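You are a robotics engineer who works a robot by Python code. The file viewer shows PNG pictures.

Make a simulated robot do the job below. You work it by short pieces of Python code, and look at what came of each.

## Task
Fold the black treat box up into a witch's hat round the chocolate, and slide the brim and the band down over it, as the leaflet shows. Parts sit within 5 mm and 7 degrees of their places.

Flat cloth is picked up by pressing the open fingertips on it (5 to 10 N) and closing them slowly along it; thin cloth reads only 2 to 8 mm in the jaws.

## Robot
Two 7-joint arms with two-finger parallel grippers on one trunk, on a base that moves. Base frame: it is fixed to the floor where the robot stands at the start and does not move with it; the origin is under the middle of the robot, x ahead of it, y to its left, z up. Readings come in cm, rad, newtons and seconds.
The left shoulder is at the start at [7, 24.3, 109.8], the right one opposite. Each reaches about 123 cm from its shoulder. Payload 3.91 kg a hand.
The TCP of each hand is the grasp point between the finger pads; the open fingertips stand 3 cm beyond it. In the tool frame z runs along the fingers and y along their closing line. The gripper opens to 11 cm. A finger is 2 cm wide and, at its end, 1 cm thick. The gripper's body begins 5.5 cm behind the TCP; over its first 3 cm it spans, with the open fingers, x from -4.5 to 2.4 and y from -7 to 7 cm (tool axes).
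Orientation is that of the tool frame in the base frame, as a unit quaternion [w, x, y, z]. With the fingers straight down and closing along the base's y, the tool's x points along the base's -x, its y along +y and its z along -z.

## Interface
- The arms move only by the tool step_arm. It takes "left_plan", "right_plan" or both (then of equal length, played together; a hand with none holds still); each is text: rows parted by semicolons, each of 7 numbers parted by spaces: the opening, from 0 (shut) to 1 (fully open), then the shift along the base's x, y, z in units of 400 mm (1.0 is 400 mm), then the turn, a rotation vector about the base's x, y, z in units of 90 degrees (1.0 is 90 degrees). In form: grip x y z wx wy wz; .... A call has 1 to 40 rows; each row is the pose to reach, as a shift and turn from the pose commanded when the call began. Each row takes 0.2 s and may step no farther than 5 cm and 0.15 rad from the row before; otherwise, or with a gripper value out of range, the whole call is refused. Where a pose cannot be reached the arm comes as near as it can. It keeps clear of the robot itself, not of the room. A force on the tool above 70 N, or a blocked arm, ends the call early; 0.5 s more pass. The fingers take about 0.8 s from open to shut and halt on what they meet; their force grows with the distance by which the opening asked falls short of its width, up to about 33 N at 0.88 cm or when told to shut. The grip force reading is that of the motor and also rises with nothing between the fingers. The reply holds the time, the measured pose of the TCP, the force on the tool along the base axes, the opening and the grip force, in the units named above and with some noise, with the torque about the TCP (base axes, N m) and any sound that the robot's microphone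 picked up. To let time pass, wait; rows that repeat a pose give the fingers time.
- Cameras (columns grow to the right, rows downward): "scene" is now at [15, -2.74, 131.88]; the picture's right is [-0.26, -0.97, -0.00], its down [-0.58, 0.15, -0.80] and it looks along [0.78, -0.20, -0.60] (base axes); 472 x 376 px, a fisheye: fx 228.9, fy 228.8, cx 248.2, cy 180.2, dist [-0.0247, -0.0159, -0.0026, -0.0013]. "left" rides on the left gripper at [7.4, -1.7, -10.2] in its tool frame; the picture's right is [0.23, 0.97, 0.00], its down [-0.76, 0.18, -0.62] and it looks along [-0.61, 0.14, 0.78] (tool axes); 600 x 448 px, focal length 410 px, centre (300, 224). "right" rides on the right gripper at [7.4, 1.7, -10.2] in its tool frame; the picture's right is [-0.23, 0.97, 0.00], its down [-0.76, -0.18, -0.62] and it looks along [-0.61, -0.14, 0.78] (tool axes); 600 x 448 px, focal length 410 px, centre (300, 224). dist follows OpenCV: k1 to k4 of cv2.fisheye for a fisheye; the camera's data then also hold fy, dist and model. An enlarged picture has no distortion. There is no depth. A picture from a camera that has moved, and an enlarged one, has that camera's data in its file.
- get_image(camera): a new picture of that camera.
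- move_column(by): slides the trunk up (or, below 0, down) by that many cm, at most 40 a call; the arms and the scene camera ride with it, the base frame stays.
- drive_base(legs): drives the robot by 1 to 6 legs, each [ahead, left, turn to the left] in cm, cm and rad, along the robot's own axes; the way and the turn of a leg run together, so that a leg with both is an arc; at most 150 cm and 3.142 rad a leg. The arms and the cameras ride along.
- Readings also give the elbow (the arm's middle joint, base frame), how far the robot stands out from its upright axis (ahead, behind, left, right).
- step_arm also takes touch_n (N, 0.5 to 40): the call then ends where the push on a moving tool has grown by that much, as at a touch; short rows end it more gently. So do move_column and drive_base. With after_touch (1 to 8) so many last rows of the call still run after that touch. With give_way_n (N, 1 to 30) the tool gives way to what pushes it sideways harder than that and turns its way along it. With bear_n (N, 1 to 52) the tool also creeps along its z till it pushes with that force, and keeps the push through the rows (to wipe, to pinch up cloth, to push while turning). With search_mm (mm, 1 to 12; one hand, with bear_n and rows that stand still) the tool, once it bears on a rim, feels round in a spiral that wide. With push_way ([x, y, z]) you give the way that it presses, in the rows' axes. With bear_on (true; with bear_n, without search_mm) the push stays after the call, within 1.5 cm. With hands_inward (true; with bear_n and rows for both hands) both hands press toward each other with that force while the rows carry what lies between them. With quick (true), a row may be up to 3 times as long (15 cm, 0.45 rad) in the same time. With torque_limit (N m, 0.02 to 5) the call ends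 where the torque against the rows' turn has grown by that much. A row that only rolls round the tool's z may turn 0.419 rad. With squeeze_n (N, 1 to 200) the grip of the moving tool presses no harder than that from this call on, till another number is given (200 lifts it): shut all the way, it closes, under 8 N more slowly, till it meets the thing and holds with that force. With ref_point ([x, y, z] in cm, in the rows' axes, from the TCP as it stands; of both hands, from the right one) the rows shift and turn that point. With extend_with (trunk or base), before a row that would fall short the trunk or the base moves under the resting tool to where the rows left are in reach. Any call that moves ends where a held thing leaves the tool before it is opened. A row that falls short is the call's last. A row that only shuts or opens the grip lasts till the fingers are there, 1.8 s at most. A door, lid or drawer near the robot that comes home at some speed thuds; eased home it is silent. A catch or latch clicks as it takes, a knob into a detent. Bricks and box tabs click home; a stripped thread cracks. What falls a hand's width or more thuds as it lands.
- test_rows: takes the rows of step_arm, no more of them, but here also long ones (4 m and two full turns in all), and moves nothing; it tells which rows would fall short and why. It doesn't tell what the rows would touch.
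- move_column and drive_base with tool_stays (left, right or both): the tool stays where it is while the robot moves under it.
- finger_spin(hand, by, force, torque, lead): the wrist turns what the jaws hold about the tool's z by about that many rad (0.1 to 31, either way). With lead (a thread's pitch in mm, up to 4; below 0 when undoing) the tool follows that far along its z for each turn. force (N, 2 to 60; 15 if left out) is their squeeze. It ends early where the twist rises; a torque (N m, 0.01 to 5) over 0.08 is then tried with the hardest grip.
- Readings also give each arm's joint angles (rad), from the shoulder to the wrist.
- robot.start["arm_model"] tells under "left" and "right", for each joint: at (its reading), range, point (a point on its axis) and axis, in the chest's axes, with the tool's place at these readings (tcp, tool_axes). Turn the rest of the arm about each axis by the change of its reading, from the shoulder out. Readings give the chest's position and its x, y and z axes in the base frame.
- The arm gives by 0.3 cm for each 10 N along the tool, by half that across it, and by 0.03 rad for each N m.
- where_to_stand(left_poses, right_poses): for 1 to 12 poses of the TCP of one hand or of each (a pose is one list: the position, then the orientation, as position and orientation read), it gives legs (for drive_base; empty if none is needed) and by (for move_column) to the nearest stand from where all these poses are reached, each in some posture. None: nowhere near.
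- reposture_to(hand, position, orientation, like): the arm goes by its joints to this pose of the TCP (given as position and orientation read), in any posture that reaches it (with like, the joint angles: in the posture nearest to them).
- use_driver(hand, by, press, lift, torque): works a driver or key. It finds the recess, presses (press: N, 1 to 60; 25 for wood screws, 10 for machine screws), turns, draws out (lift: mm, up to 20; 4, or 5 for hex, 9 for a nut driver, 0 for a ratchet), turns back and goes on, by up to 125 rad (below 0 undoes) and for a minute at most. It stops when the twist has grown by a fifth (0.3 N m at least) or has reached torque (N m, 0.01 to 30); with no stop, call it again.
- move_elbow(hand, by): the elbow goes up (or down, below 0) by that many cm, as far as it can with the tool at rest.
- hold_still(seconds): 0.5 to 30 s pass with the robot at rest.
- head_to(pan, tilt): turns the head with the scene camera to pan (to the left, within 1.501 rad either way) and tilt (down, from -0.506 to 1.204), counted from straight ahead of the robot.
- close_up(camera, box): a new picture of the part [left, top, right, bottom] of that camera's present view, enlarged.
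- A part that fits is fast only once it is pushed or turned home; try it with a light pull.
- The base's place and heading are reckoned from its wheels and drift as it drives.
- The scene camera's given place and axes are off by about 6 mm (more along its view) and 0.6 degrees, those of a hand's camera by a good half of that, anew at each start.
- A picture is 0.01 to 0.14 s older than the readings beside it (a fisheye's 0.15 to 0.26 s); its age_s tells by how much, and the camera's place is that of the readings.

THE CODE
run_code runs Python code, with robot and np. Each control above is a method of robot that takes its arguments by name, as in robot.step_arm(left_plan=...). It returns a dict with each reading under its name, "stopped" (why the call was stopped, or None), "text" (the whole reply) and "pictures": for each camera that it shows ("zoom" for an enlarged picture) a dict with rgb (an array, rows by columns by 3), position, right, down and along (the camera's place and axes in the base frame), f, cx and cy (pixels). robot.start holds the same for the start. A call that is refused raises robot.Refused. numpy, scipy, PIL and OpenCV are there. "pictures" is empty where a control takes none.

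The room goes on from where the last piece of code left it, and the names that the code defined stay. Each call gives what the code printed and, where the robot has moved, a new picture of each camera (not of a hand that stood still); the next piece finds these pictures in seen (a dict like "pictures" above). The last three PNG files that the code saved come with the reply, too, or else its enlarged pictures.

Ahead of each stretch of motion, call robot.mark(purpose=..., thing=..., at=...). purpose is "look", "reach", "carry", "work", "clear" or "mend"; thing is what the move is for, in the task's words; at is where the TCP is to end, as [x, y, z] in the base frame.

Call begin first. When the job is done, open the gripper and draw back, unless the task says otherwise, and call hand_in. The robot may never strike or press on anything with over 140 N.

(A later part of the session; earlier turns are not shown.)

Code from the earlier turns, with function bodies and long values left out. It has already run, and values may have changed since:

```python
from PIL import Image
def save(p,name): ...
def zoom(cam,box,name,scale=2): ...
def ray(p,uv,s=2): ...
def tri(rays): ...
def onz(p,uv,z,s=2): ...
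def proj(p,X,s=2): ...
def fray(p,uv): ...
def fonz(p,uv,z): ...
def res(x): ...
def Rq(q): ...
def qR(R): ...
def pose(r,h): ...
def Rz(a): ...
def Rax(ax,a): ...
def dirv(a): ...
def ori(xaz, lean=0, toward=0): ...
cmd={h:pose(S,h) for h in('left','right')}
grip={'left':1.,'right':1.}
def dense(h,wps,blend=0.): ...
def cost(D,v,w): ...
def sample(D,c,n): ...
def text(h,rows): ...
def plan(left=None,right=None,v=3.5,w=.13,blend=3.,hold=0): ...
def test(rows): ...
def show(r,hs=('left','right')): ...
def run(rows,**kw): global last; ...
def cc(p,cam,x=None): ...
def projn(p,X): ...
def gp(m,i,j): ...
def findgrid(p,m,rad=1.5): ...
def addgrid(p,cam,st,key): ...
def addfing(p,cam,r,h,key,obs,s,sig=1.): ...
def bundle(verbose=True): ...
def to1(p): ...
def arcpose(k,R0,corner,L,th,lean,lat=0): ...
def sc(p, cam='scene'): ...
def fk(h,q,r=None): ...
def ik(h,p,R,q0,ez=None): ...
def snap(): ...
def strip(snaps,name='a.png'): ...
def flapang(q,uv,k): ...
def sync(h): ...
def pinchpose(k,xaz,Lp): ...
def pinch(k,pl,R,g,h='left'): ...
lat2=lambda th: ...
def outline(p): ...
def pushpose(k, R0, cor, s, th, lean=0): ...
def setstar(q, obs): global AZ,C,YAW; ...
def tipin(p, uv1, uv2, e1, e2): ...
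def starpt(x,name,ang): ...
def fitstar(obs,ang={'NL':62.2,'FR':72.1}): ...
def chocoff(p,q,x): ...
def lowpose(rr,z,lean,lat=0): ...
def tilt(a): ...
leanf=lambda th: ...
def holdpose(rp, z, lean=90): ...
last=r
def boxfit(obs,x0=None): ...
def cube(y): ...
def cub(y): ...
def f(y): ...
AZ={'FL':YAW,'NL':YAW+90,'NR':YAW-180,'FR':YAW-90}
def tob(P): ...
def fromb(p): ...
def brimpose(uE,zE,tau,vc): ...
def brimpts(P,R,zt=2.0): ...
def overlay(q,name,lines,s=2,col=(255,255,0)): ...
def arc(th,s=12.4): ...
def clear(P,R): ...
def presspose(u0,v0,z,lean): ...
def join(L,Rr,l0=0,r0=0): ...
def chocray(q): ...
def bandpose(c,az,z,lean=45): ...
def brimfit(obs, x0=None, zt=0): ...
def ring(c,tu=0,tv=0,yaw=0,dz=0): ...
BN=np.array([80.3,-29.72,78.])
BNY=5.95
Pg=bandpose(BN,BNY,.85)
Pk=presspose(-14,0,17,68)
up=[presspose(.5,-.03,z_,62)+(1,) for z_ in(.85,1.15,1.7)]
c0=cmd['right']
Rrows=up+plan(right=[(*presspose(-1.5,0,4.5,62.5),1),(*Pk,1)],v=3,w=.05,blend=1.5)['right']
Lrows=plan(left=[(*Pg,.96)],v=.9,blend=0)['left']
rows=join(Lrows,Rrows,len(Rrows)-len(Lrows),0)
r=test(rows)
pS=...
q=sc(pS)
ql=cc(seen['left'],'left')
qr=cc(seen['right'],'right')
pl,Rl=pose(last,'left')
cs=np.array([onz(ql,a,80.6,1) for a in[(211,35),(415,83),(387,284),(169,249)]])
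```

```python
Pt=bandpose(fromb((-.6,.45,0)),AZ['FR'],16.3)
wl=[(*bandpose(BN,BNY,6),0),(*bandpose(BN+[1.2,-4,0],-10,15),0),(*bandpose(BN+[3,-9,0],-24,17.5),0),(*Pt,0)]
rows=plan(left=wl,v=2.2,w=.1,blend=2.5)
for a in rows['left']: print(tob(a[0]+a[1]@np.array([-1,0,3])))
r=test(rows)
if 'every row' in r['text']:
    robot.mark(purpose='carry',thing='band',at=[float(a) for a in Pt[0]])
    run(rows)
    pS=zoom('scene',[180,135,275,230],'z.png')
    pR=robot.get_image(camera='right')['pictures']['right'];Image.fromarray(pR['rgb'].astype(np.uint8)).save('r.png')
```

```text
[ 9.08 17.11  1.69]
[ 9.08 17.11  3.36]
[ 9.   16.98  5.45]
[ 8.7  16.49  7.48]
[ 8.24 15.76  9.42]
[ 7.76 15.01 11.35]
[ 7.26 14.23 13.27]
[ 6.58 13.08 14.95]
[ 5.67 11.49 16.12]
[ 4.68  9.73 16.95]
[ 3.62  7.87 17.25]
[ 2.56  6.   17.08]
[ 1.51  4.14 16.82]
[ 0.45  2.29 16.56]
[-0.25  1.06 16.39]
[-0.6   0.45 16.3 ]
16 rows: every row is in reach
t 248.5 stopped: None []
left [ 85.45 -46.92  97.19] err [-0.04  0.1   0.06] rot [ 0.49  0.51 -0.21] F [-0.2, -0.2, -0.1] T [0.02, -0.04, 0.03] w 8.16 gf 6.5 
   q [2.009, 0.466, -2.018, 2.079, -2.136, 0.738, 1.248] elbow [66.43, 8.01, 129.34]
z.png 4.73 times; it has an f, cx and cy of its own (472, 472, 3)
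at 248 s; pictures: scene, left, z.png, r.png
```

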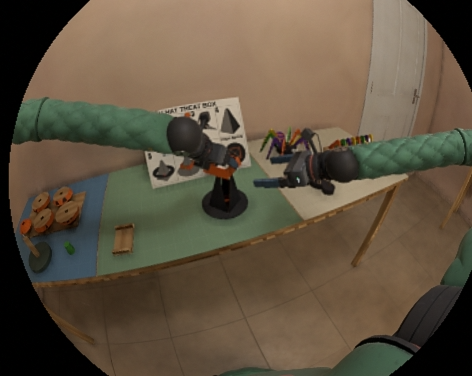

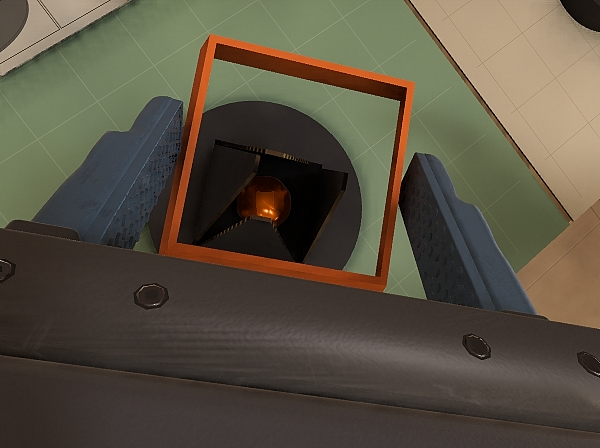

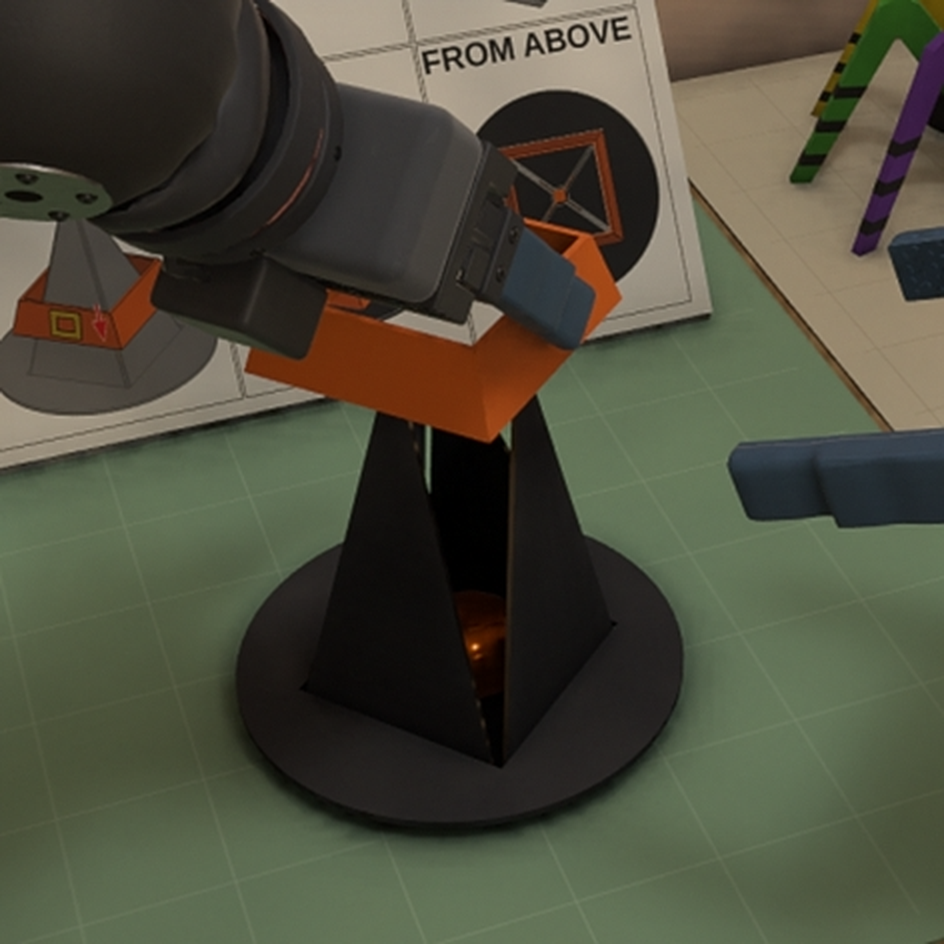

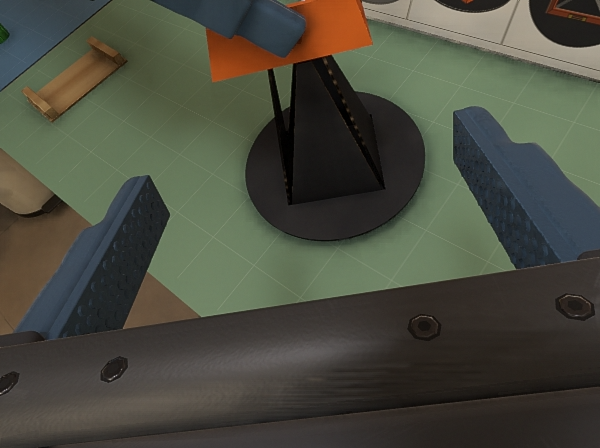

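```python
pL=zoom('left',[140,90,390,280],'l.png');ql=cc(pL,'left')
overlay(ql,'l.png',ring((.12,-.05,1.05)))
o,ax_,al_=None,None,None
```

```text
l.png 2.36 times; it has an f, cx and cy of its own (448, 600, 3)
at 248 s; pictures: l.png
```

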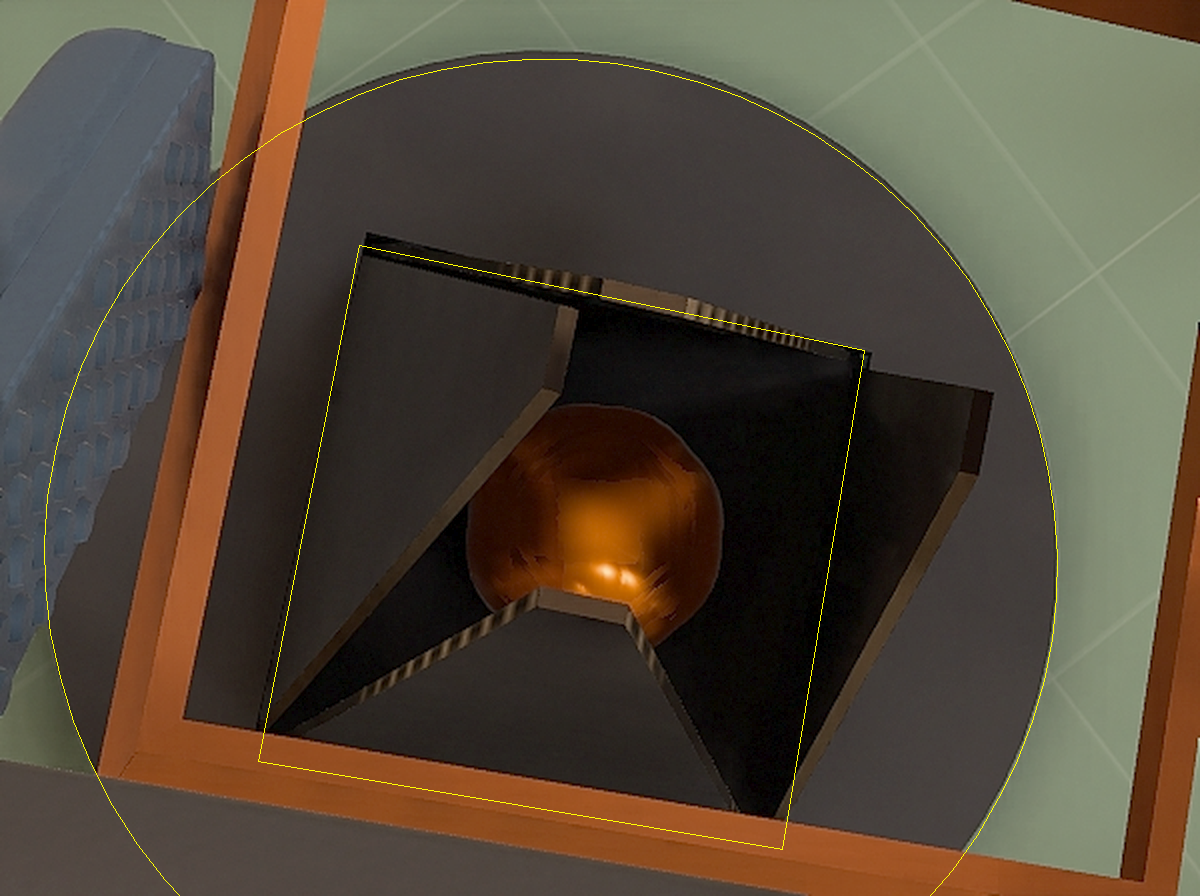

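```python
h1,h2,h3=[tob(onz(ql,a,79.05)) for a in[(366,232),(872,352),(258,725)]];print(h1,h2,h3)
dy=np.degrees(np.arctan2(*(h1-h2)[[1,0]]));print('yaw',dy,np.degrees(np.arctan2(*(h3-h1)[[1,0]]))-90)
hc=(h1+h2)/2+dirv(90+dy)*np.linalg.norm(h1-h2)/2;print('hat centre',hc,np.linalg.norm(h1-h2))
out=[(556,407),(590,404),(640,412),(680,436),(710,475),(722,520),(715,570),(690,612),(655,643),(492,610),(474,580),(467,540),(469,500)]
D=np.array([ray(ql,a)[1] for a in out]);w_=np.linalg.lstsq(D,np.ones(len(D)),rcond=None)[0];ax=w_/np.linalg.norm(w_);o=ql['position'];X=tob(o+ax*(79.5-o[2])/ax[2]);print('choc',X,X-hc)
pl,Rl=pose(last,'left');qf=cc(seen['left'],'left')
cor=pl+Rl@np.array([-1,0,3.])
cs=np.array([tob(onz(qf,a,cor[2]+1.68,1)) for a in[(210,34),(415,82),(386,283),(167,248)]]);print(cs,cs.mean(0),tob(cor))
print('band yaw',np.degrees(np.arctan2(*(cs[0]+cs[3]-cs[1]-cs[2])[[1,0]])))
print(tob(ql['position']),tob(qf['position']))
```

```text
[ 4.2  -4.43  1.05] [-4.14 -4.18  1.05] [4.37 3.53 1.05]
yaw -1.6979565641312009 -1.2143472265551765
hat centre [ 0.15 -0.14  1.05] 8.33730396989825
choc [-0.16 -0.34  1.5 ] [-0.31 -0.2   0.45]
[[ 3.36 -3.2  18.02]
 [-4.07 -3.27 18.02]
 [-4.05  4.09 18.02]
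 [ 3.34  4.15 18.02]] [-0.36  0.44 18.02] [-0.56  0.58 16.34]
band yaw 0.48504002244316885
[ 1.17  4.16 31.64] [ 1.17  4.16 31.64]
at 248 s; pictures: none, as the robot has not moved
```

```python
azb=AZ['FR']-2.0
P1=bandpose(fromb((-.55,.25,0)),azb,4.2)
rows=plan(left=[(*P1,0)],v=1.6,w=.05,blend=0)
r=test(rows)
if 'every row' in r['text']:
    robot.mark(purpose='carry',thing='band',at=[float(a) for a in P1[0]])
    run(rows)
    pS=zoom('scene',[180,135,275,230],'z.png')
    pR=zoom('right',[170,0,500,250],'r.png')
```

```text
10 rows: every row is in reach
t 250.7 stopped: None []
left [ 85.71 -46.87  85.1 ] err [-0.    0.21  0.07] rot [ 0.6   0.29 -0.23] F [-0.3, -0.1, 0.3] T [0.01, 0.02, -0.03] w 8.16 gf 6.4 
   q [1.81, 0.457, -2.051, 2.049, -2.396, 0.728, 1.312] elbow [69.6, 7.63, 119.71]
z.png 4.73 times; it has an f, cx and cy of its own (472, 472, 3)
r.png 1.79 times; it has an f, cx and cy of its own (448, 600, 3)
at 251 s; pictures: scene, left, z.png, r.png
```

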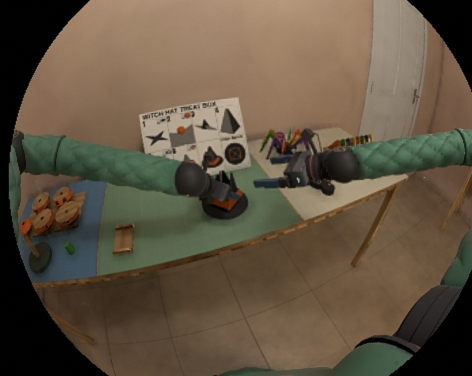

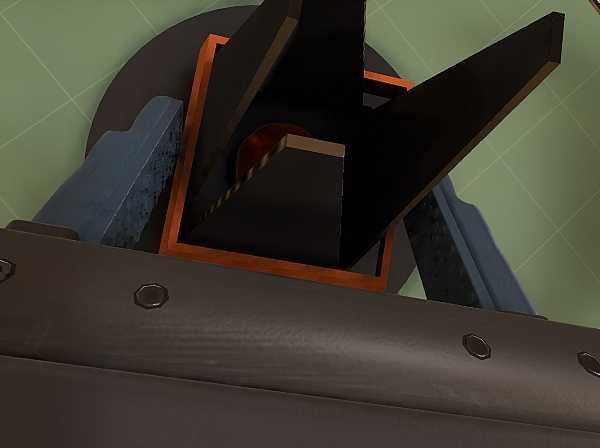

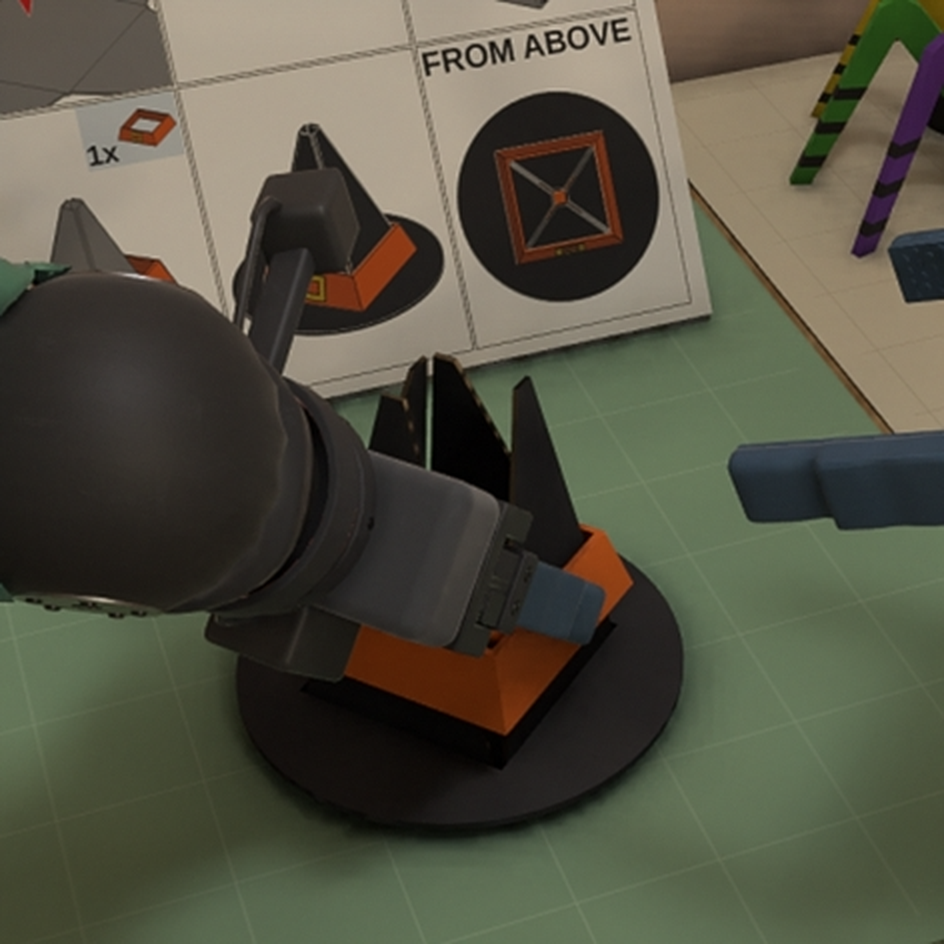

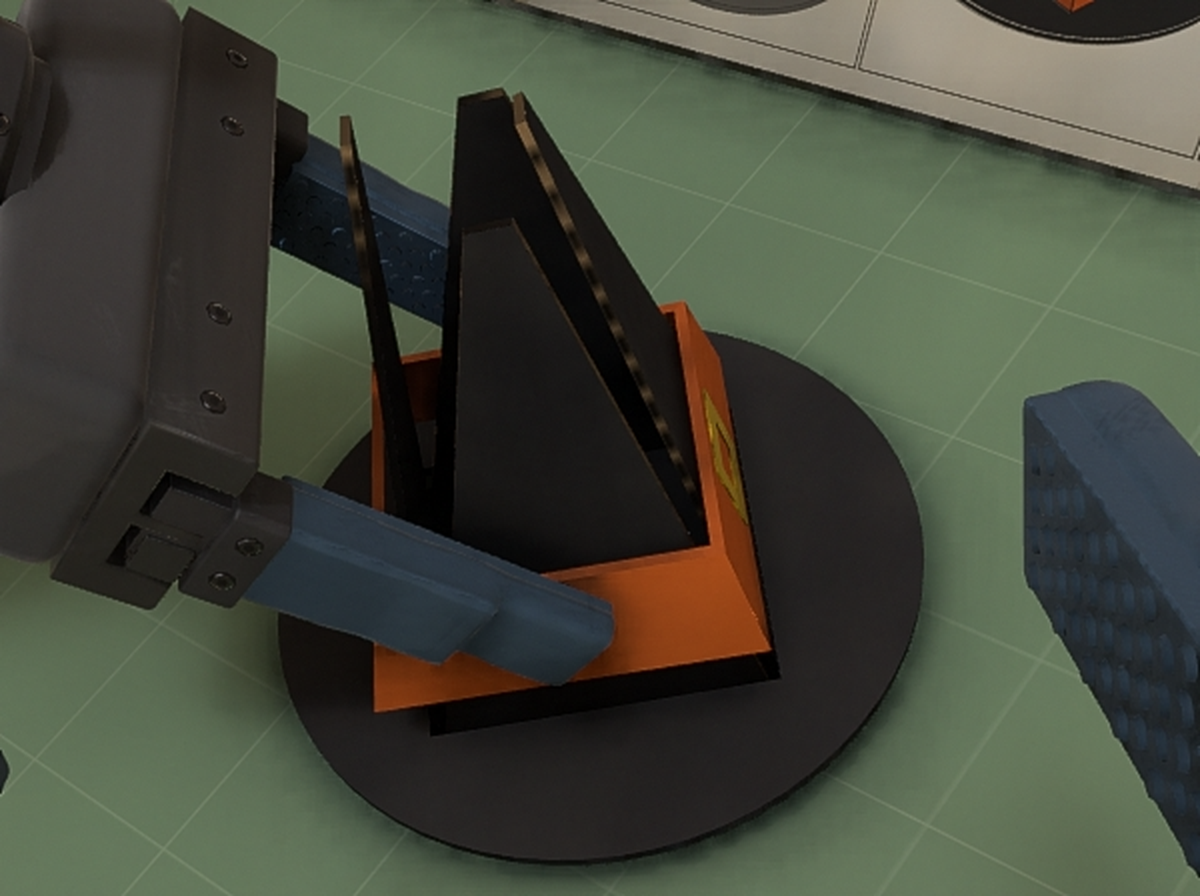

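```python
P2=bandpose(fromb((-.14,-.08,0)),azb,1.55)
rows=plan(left=[(*bandpose(fromb((-.14,-.08,0)),azb,2.0),0),(*P2,0)],v=.3,w=.05,blend=.2,hold=3)
robot.mark(purpose='work',thing='band',at=[float(a) for a in P2[0]])
run(rows,touch_n=7)
pS=zoom('scene',[185,145,270,230],'z.png')
pR=zoom('right',[170,0,500,250],'r.png')
```

```text
t 253.7 stopped: None []
left [ 86.36 -46.86  82.51] err [0.13 0.12 0.13] rot [ 0.52 -0.07 -0.09] F [0.8, 0.6, 2.7] T [0.01, -0.04, -0.01] w 8.15 gf 6.3 
   q [1.768, 0.454, -2.054, 2.026, -2.442, 0.723, 1.319] elbow [70.01, 7.73, 117.72]
z.png 5.32 times; it has an f, cx and cy of its own (472, 472, 3)
r.png 1.79 times; it has an f, cx and cy of its own (448, 600, 3)
at 254 s; pictures: scene, left, z.png, r.png
```

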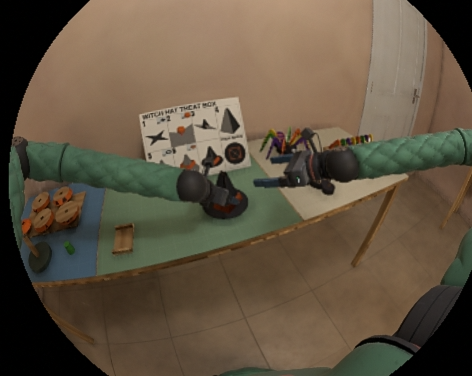

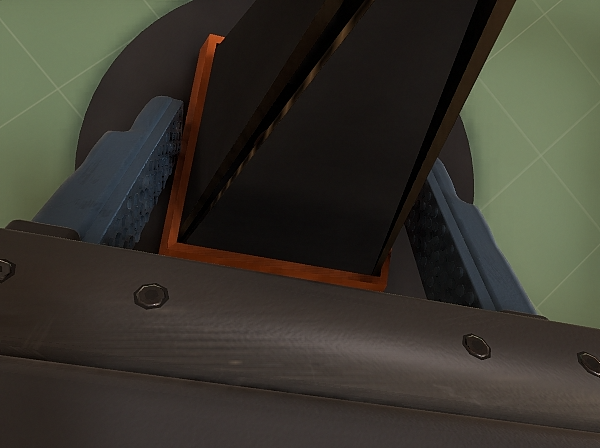

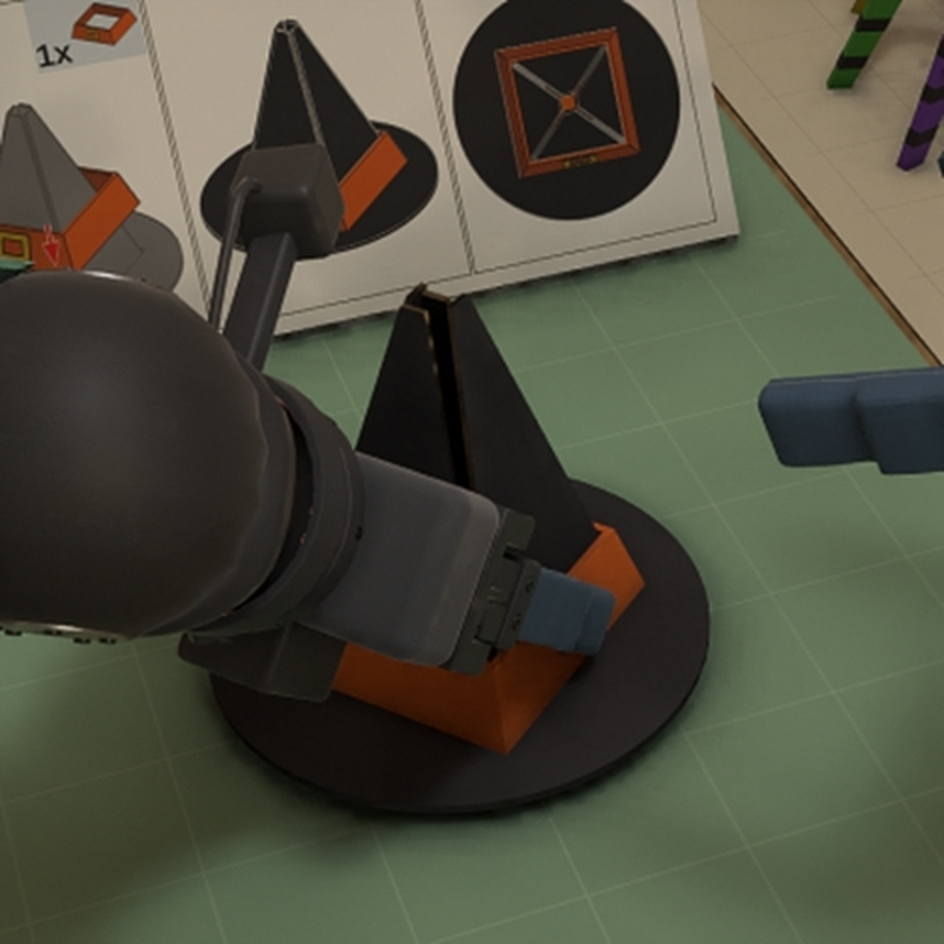

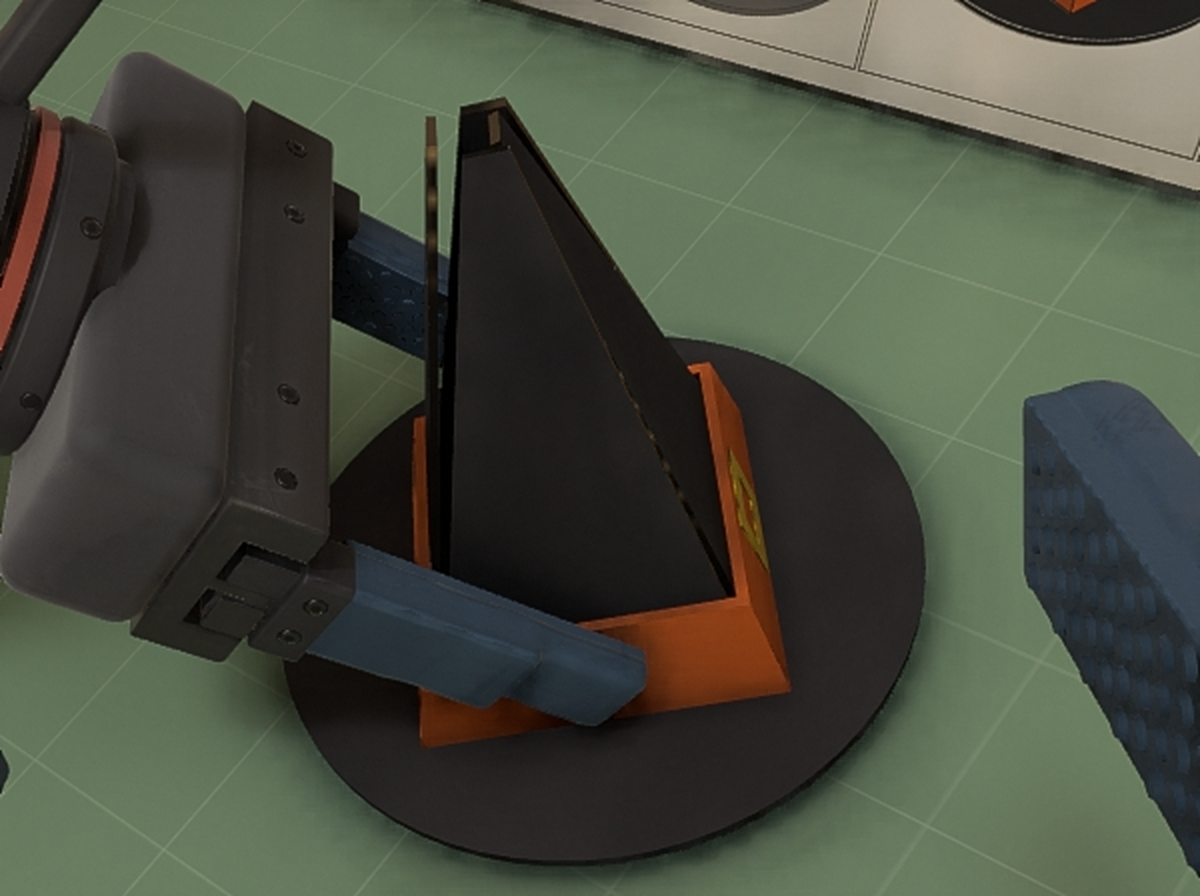

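```python
q=sc(pS);qr=cc(pR,'right')
try:
    qr2=sc(pR,'right');print(qr2['position']-qr['position'])
except Exception as e: print(e);qr2=qr
for k,uv,uv2 in(('FL',(417,291),(483,104)),('NL',(417,309),(432,130)),('FR',(437,296),(494,128)),('NR',(459,301),(487,152))):
    print(k,flapang(q,uv,k),flapang(qr2,uv2,k),tob(tri([ray(q,uv),ray(qr2,uv2)])[0]))
for a,b in(((508,753),(422,747)),((645,582),(791,691)),((614,527),(746,606))):
    X,e=tri([ray(q,a),ray(qr2,b)]);print(tob(X),e)
for z_ in(.6,.8,1.0): print(z_,[tob(onz(qr2,b,78+z_)) for b in((422,747),(791,691))],[tob(onz(q,b,78+z_)) for b in((508,753),(645,582))])
```

```text
[-0.   -0.01 -0.03]
FL (105.4, 0.02) (105.0, 0.2) [ 0.62 -0.19 13.58]
NL (104.0, 0.04) (104.3, 0.08) [ 0.05  0.74 13.7 ]
FR (106.6, 0.08) (106.1, 0.03) [ 0.03 -0.32 13.49]
NR (103.5, 0.02) (104.2, 0.18) [-0.81 -0.16 13.66]
[-4.17  4.36  0.97] [0.03, 0.03]
[-4.43 -4.29  0.98] [0.0, 0.0]
[-3.79 -3.53  3.65] [0.02, 0.02]
0.6 [array([-3.89,  4.44,  0.6 ]), array([-4.19, -4.33,  0.6 ])] [array([-4.01,  4.07,  0.6 ]), array([-4.23, -4.68,  0.6 ])]
0.8 [array([-4.02,  4.4 ,  0.8 ]), array([-4.32, -4.31,  0.8 ])] [array([-4.12,  4.24,  0.8 ]), array([-4.34, -4.47,  0.8 ])]
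1.0 [array([-4.15,  4.35,  1.  ]), array([-4.45, -4.29,  1.  ])] [array([-4.23,  4.41,  1.  ]), array([-4.44, -4.27,  1.  ])]
at 254 s; pictures: none, as the robot has not moved
```

```python
P3=bandpose(fromb((-.14,-.12,0)),azb,1.42)
robot.mark(purpose='clear',thing='band',at=[float(a) for a in bandpose(fromb((1,17,16)),azb,16)[0]])
first=[(*P3,0),(*P3,0),(*P3,.95)]
c0=cmd['left'];g0=grip['left'];cmd['left']=P3;grip['left']=.95
rest=plan(left=[(*bandpose(fromb((0,3.5,0)),azb,5.5),.95),(*bandpose(fromb((1,17,0)),azb,16),.95)],v=2.4,blend=1.5)['left']
cmd['left']=c0;grip['left']=g0
rows={'left':first+rest}
r=test(rows)
if 'every row' in r['text']:
    run(rows)
    pS=zoom('scene',[185,145,270,230],'z.png')
    pR=zoom('right',[170,0,500,250],'r.png')
```

```text
15 rows: every row is in reach
t 257.4 stopped: None []
left [ 74.08 -34.83  96.78] err [ 0.02  0.11 -0.05] rot [ 0.09  0.1  -0.15] F [-0.7, 0.6, 0.6] T [0.0, 0.0, 0.01] w 10.47 gf 0.1 
   q [2.066, 0.75, -2.075, 2.407, -2.241, 0.771, 1.257] elbow [58.18, 21.13, 127.9]
z.png 5.32 times; it has an f, cx and cy of its own (472, 472, 3)
r.png 1.79 times; it has an f, cx and cy of its own (448, 600, 3)
at 257 s; pictures: scene, left, z.png, r.png
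```

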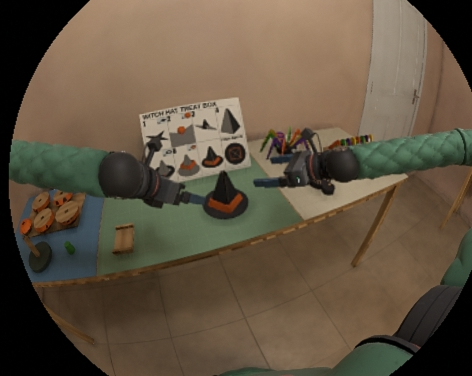

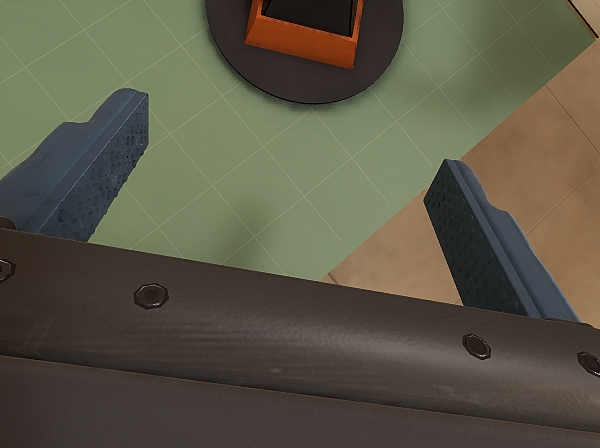

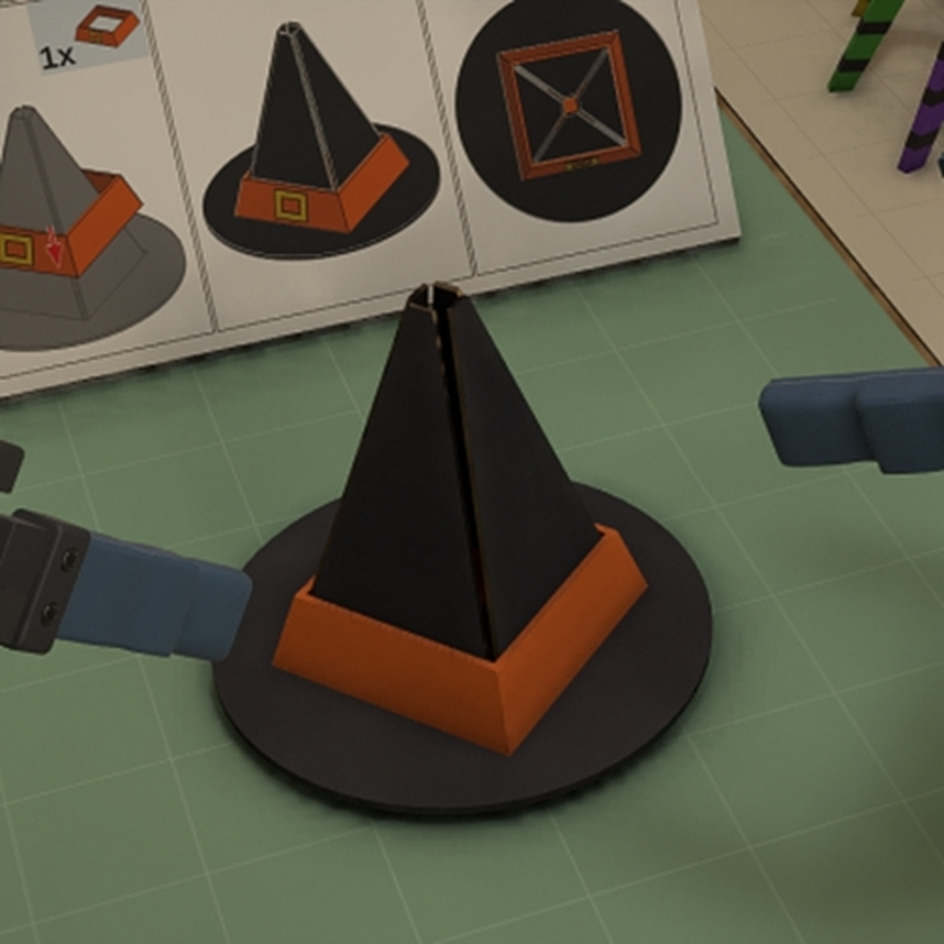

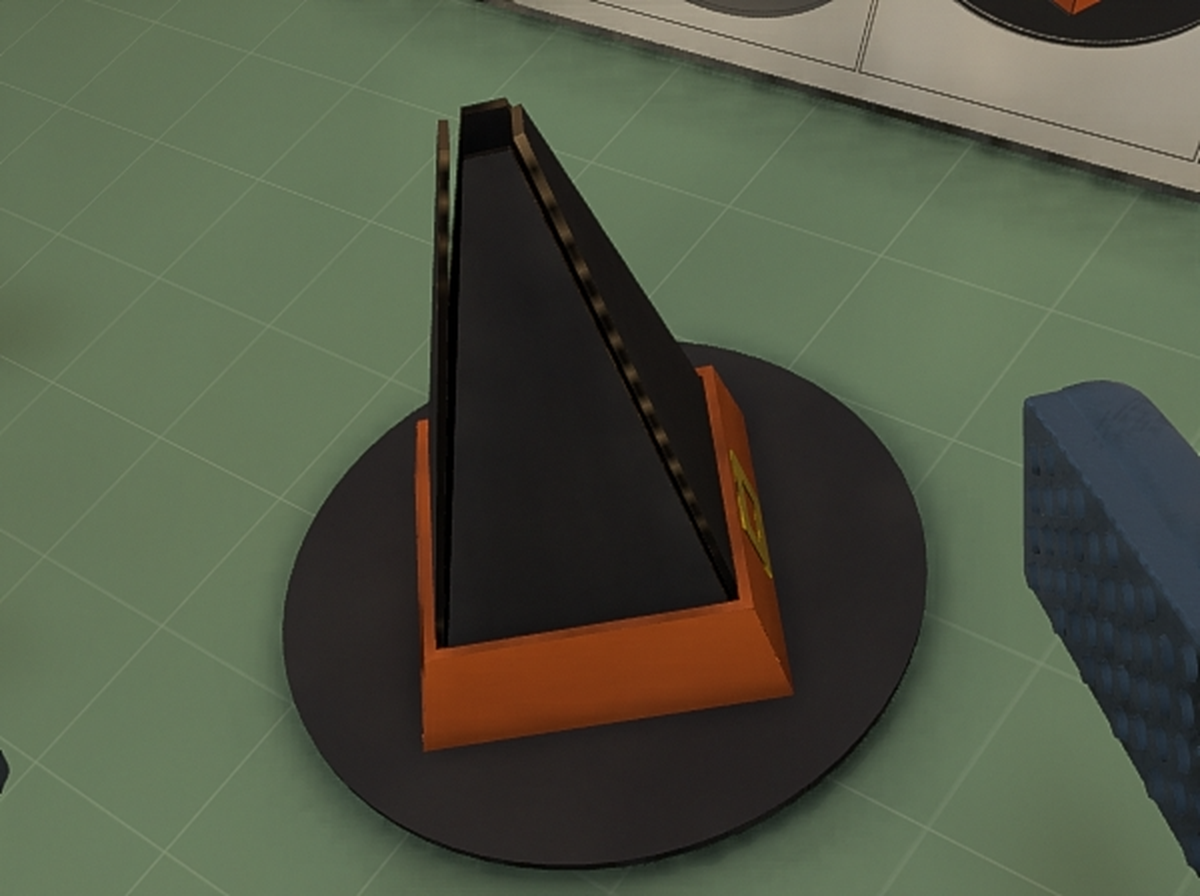

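```python
pR0=pR
robot.mark(purpose='look',thing="witch's hat",at=[float(a) for a in cmd['left'][0]])
r=robot.hold_still(seconds=4);last=r;show(r)
pR=zoom('right',[170,0,500,250],'r.png');pS=zoom('scene',[185,145,270,230],'z.png')
q=sc(pS);qr2=sc(pR,'right')
for k,uv2 in(('FL',(484,104)),('NL',(443,134)),('FR',(518,121)),('NR',(490,152))): print(k,flapang(qr2,uv2,k))
now=robot.get_image(camera='scene')['pictures']['scene']
W=Image.new('RGB',(1416,1130))
W.paste(Image.fromarray(robot.start['pictures']['scene']['rgb'].astype(np.uint8)).crop((0,80,472,268)).resize((1416,564),Image.LANCZOS),(0,0))
W.paste(Image.fromarray(now['rgb'].astype(np.uint8)).crop((0,92,472,280)).resize((1416,564),Image.LANCZOS),(0,566));W.save('w.png')
```

```text
t 261.4 stopped: None []
left [ 74.09 -34.83  96.78] err [ 0.03  0.11 -0.05] rot [ 0.09  0.1  -0.15] F [0.4, -0.4, 0.5] T [0.03, 0.0, 0.04] w 10.47 gf 0.0 
   q [2.066, 0.75, -2.075, 2.407, -2.241, 0.771, 1.257] elbow [58.3, 21.21, 127.91]
right [ 76.47 -59.97  96.98] err [-0.09  0.22 -0.07] rot [ 0.33 -0.42  0.16] F [0.7, -0.3, 0.5] T [0.03, 0.03, 0.06] w 10.97 gf 0.1 
   q [2.351, 1.225, -2.576, 2.391, 0.154, -0.178, -1.684] elbow [37.43, -111.92, 121.47]
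r.png 1.79 times; it has an f, cx and cy of its own (448, 600, 3)
z.png 5.32 times; it has an f, cx and cy of its own (472, 472, 3)
FL (104.7, 0.2)
NL (104.9, 0.07)
FR (104.3, 0.05)
NR (104.7, 0.2)
at 261 s; pictures: scene, r.png, z.png, w.png
```

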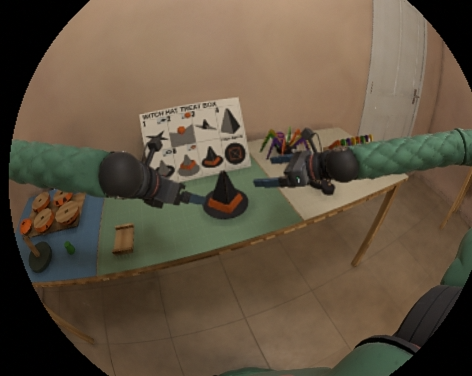

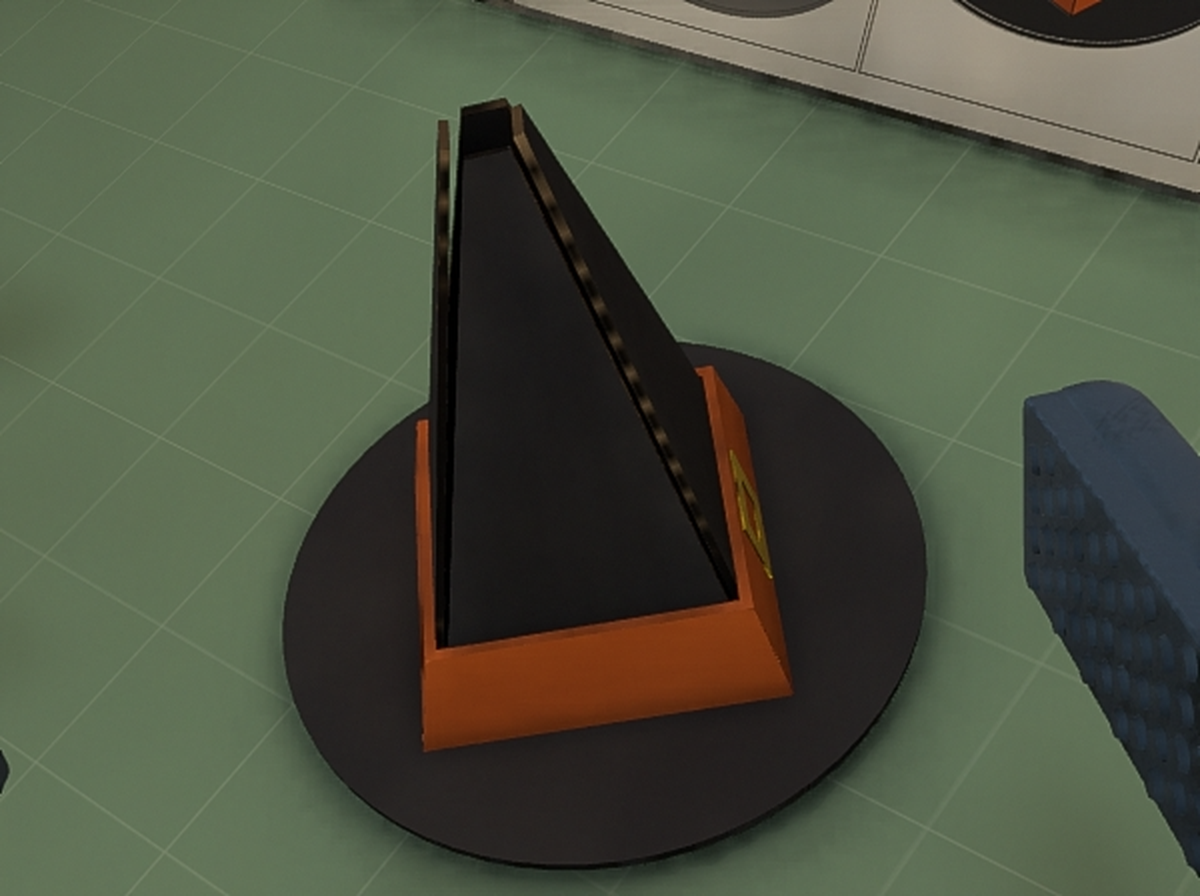

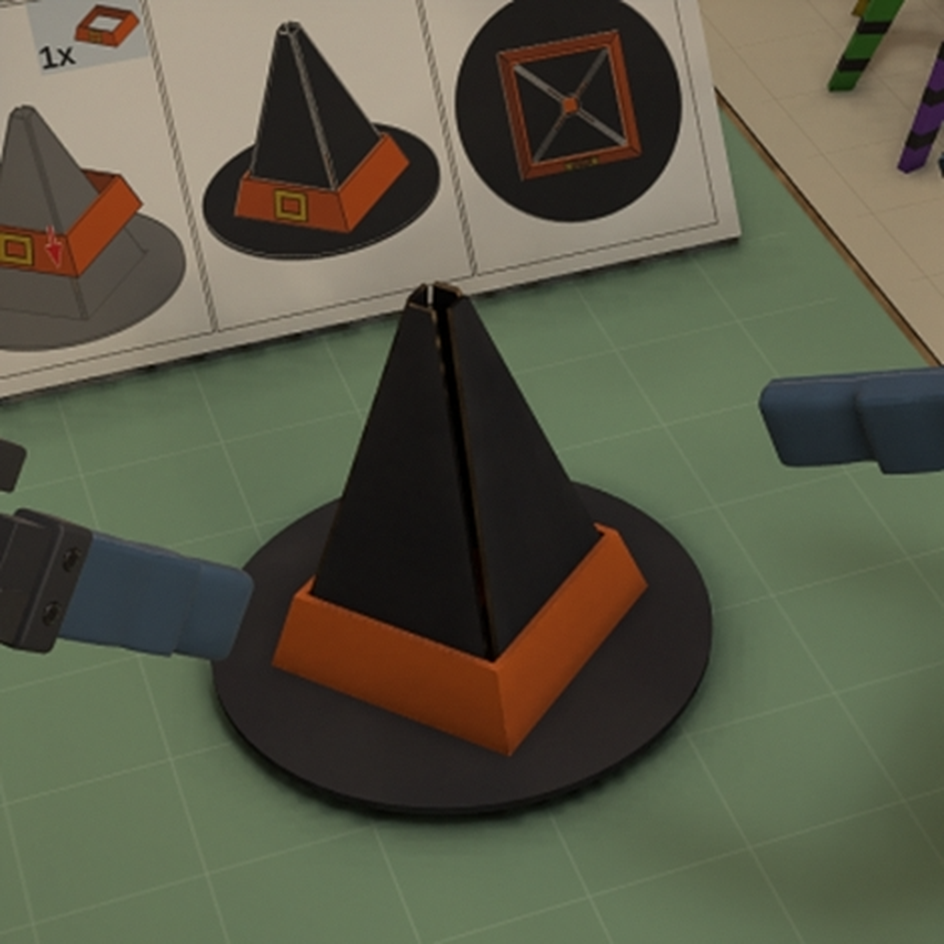

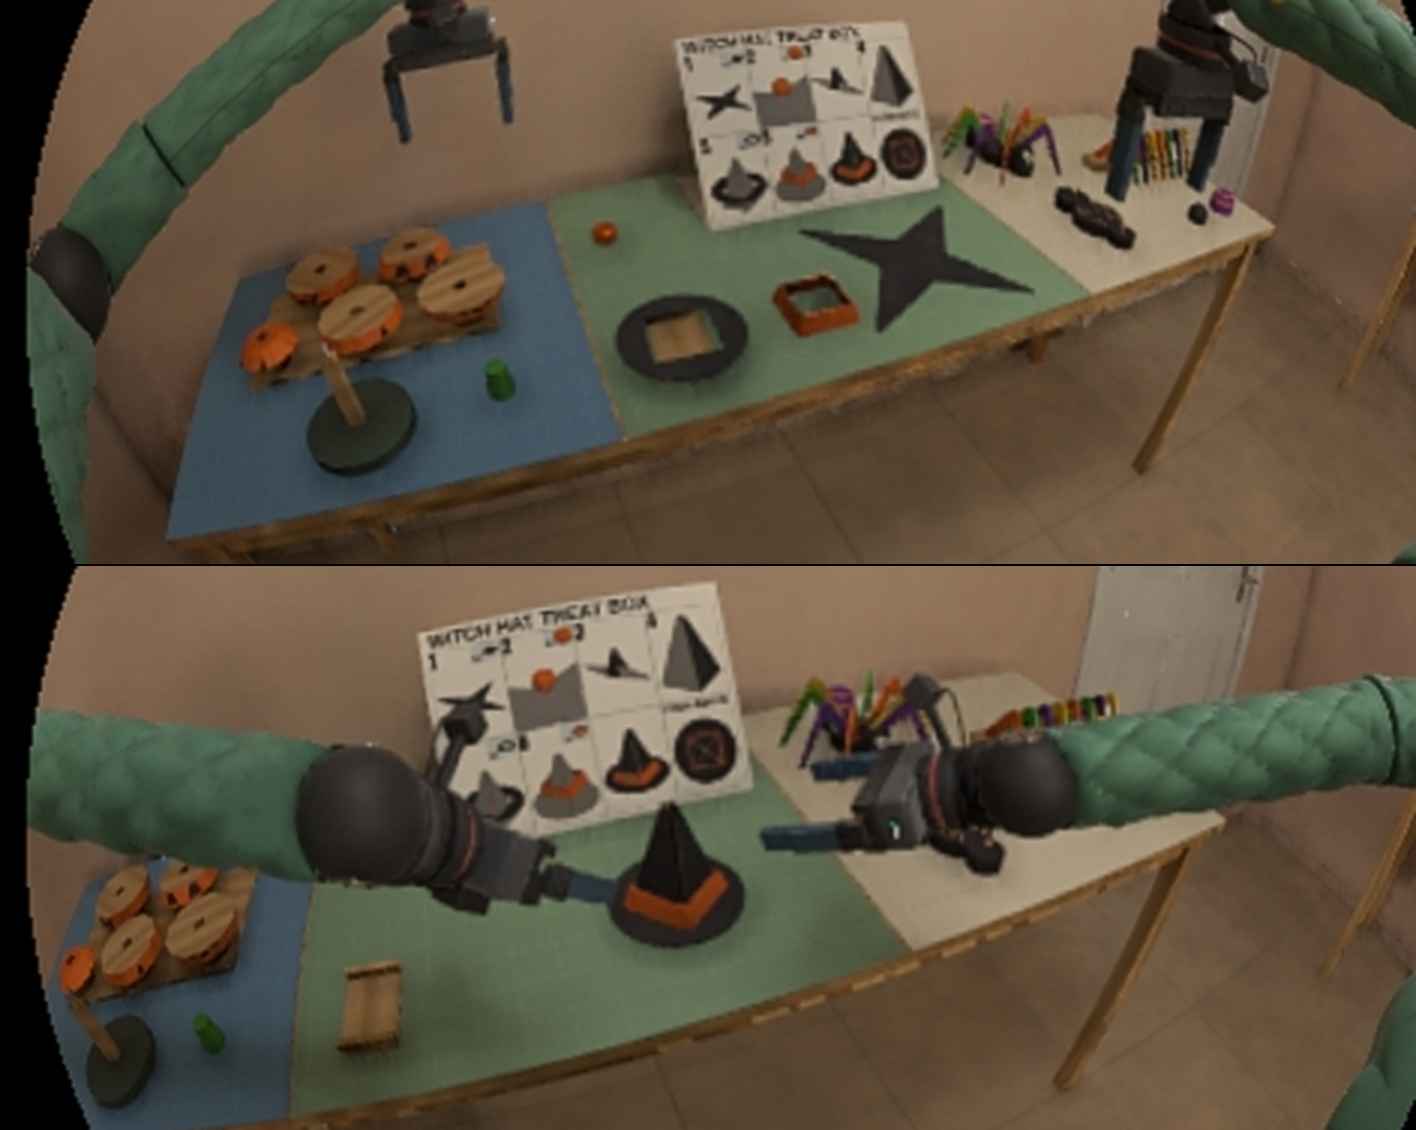

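Request:
hand_in()

```text
Handed in.
```

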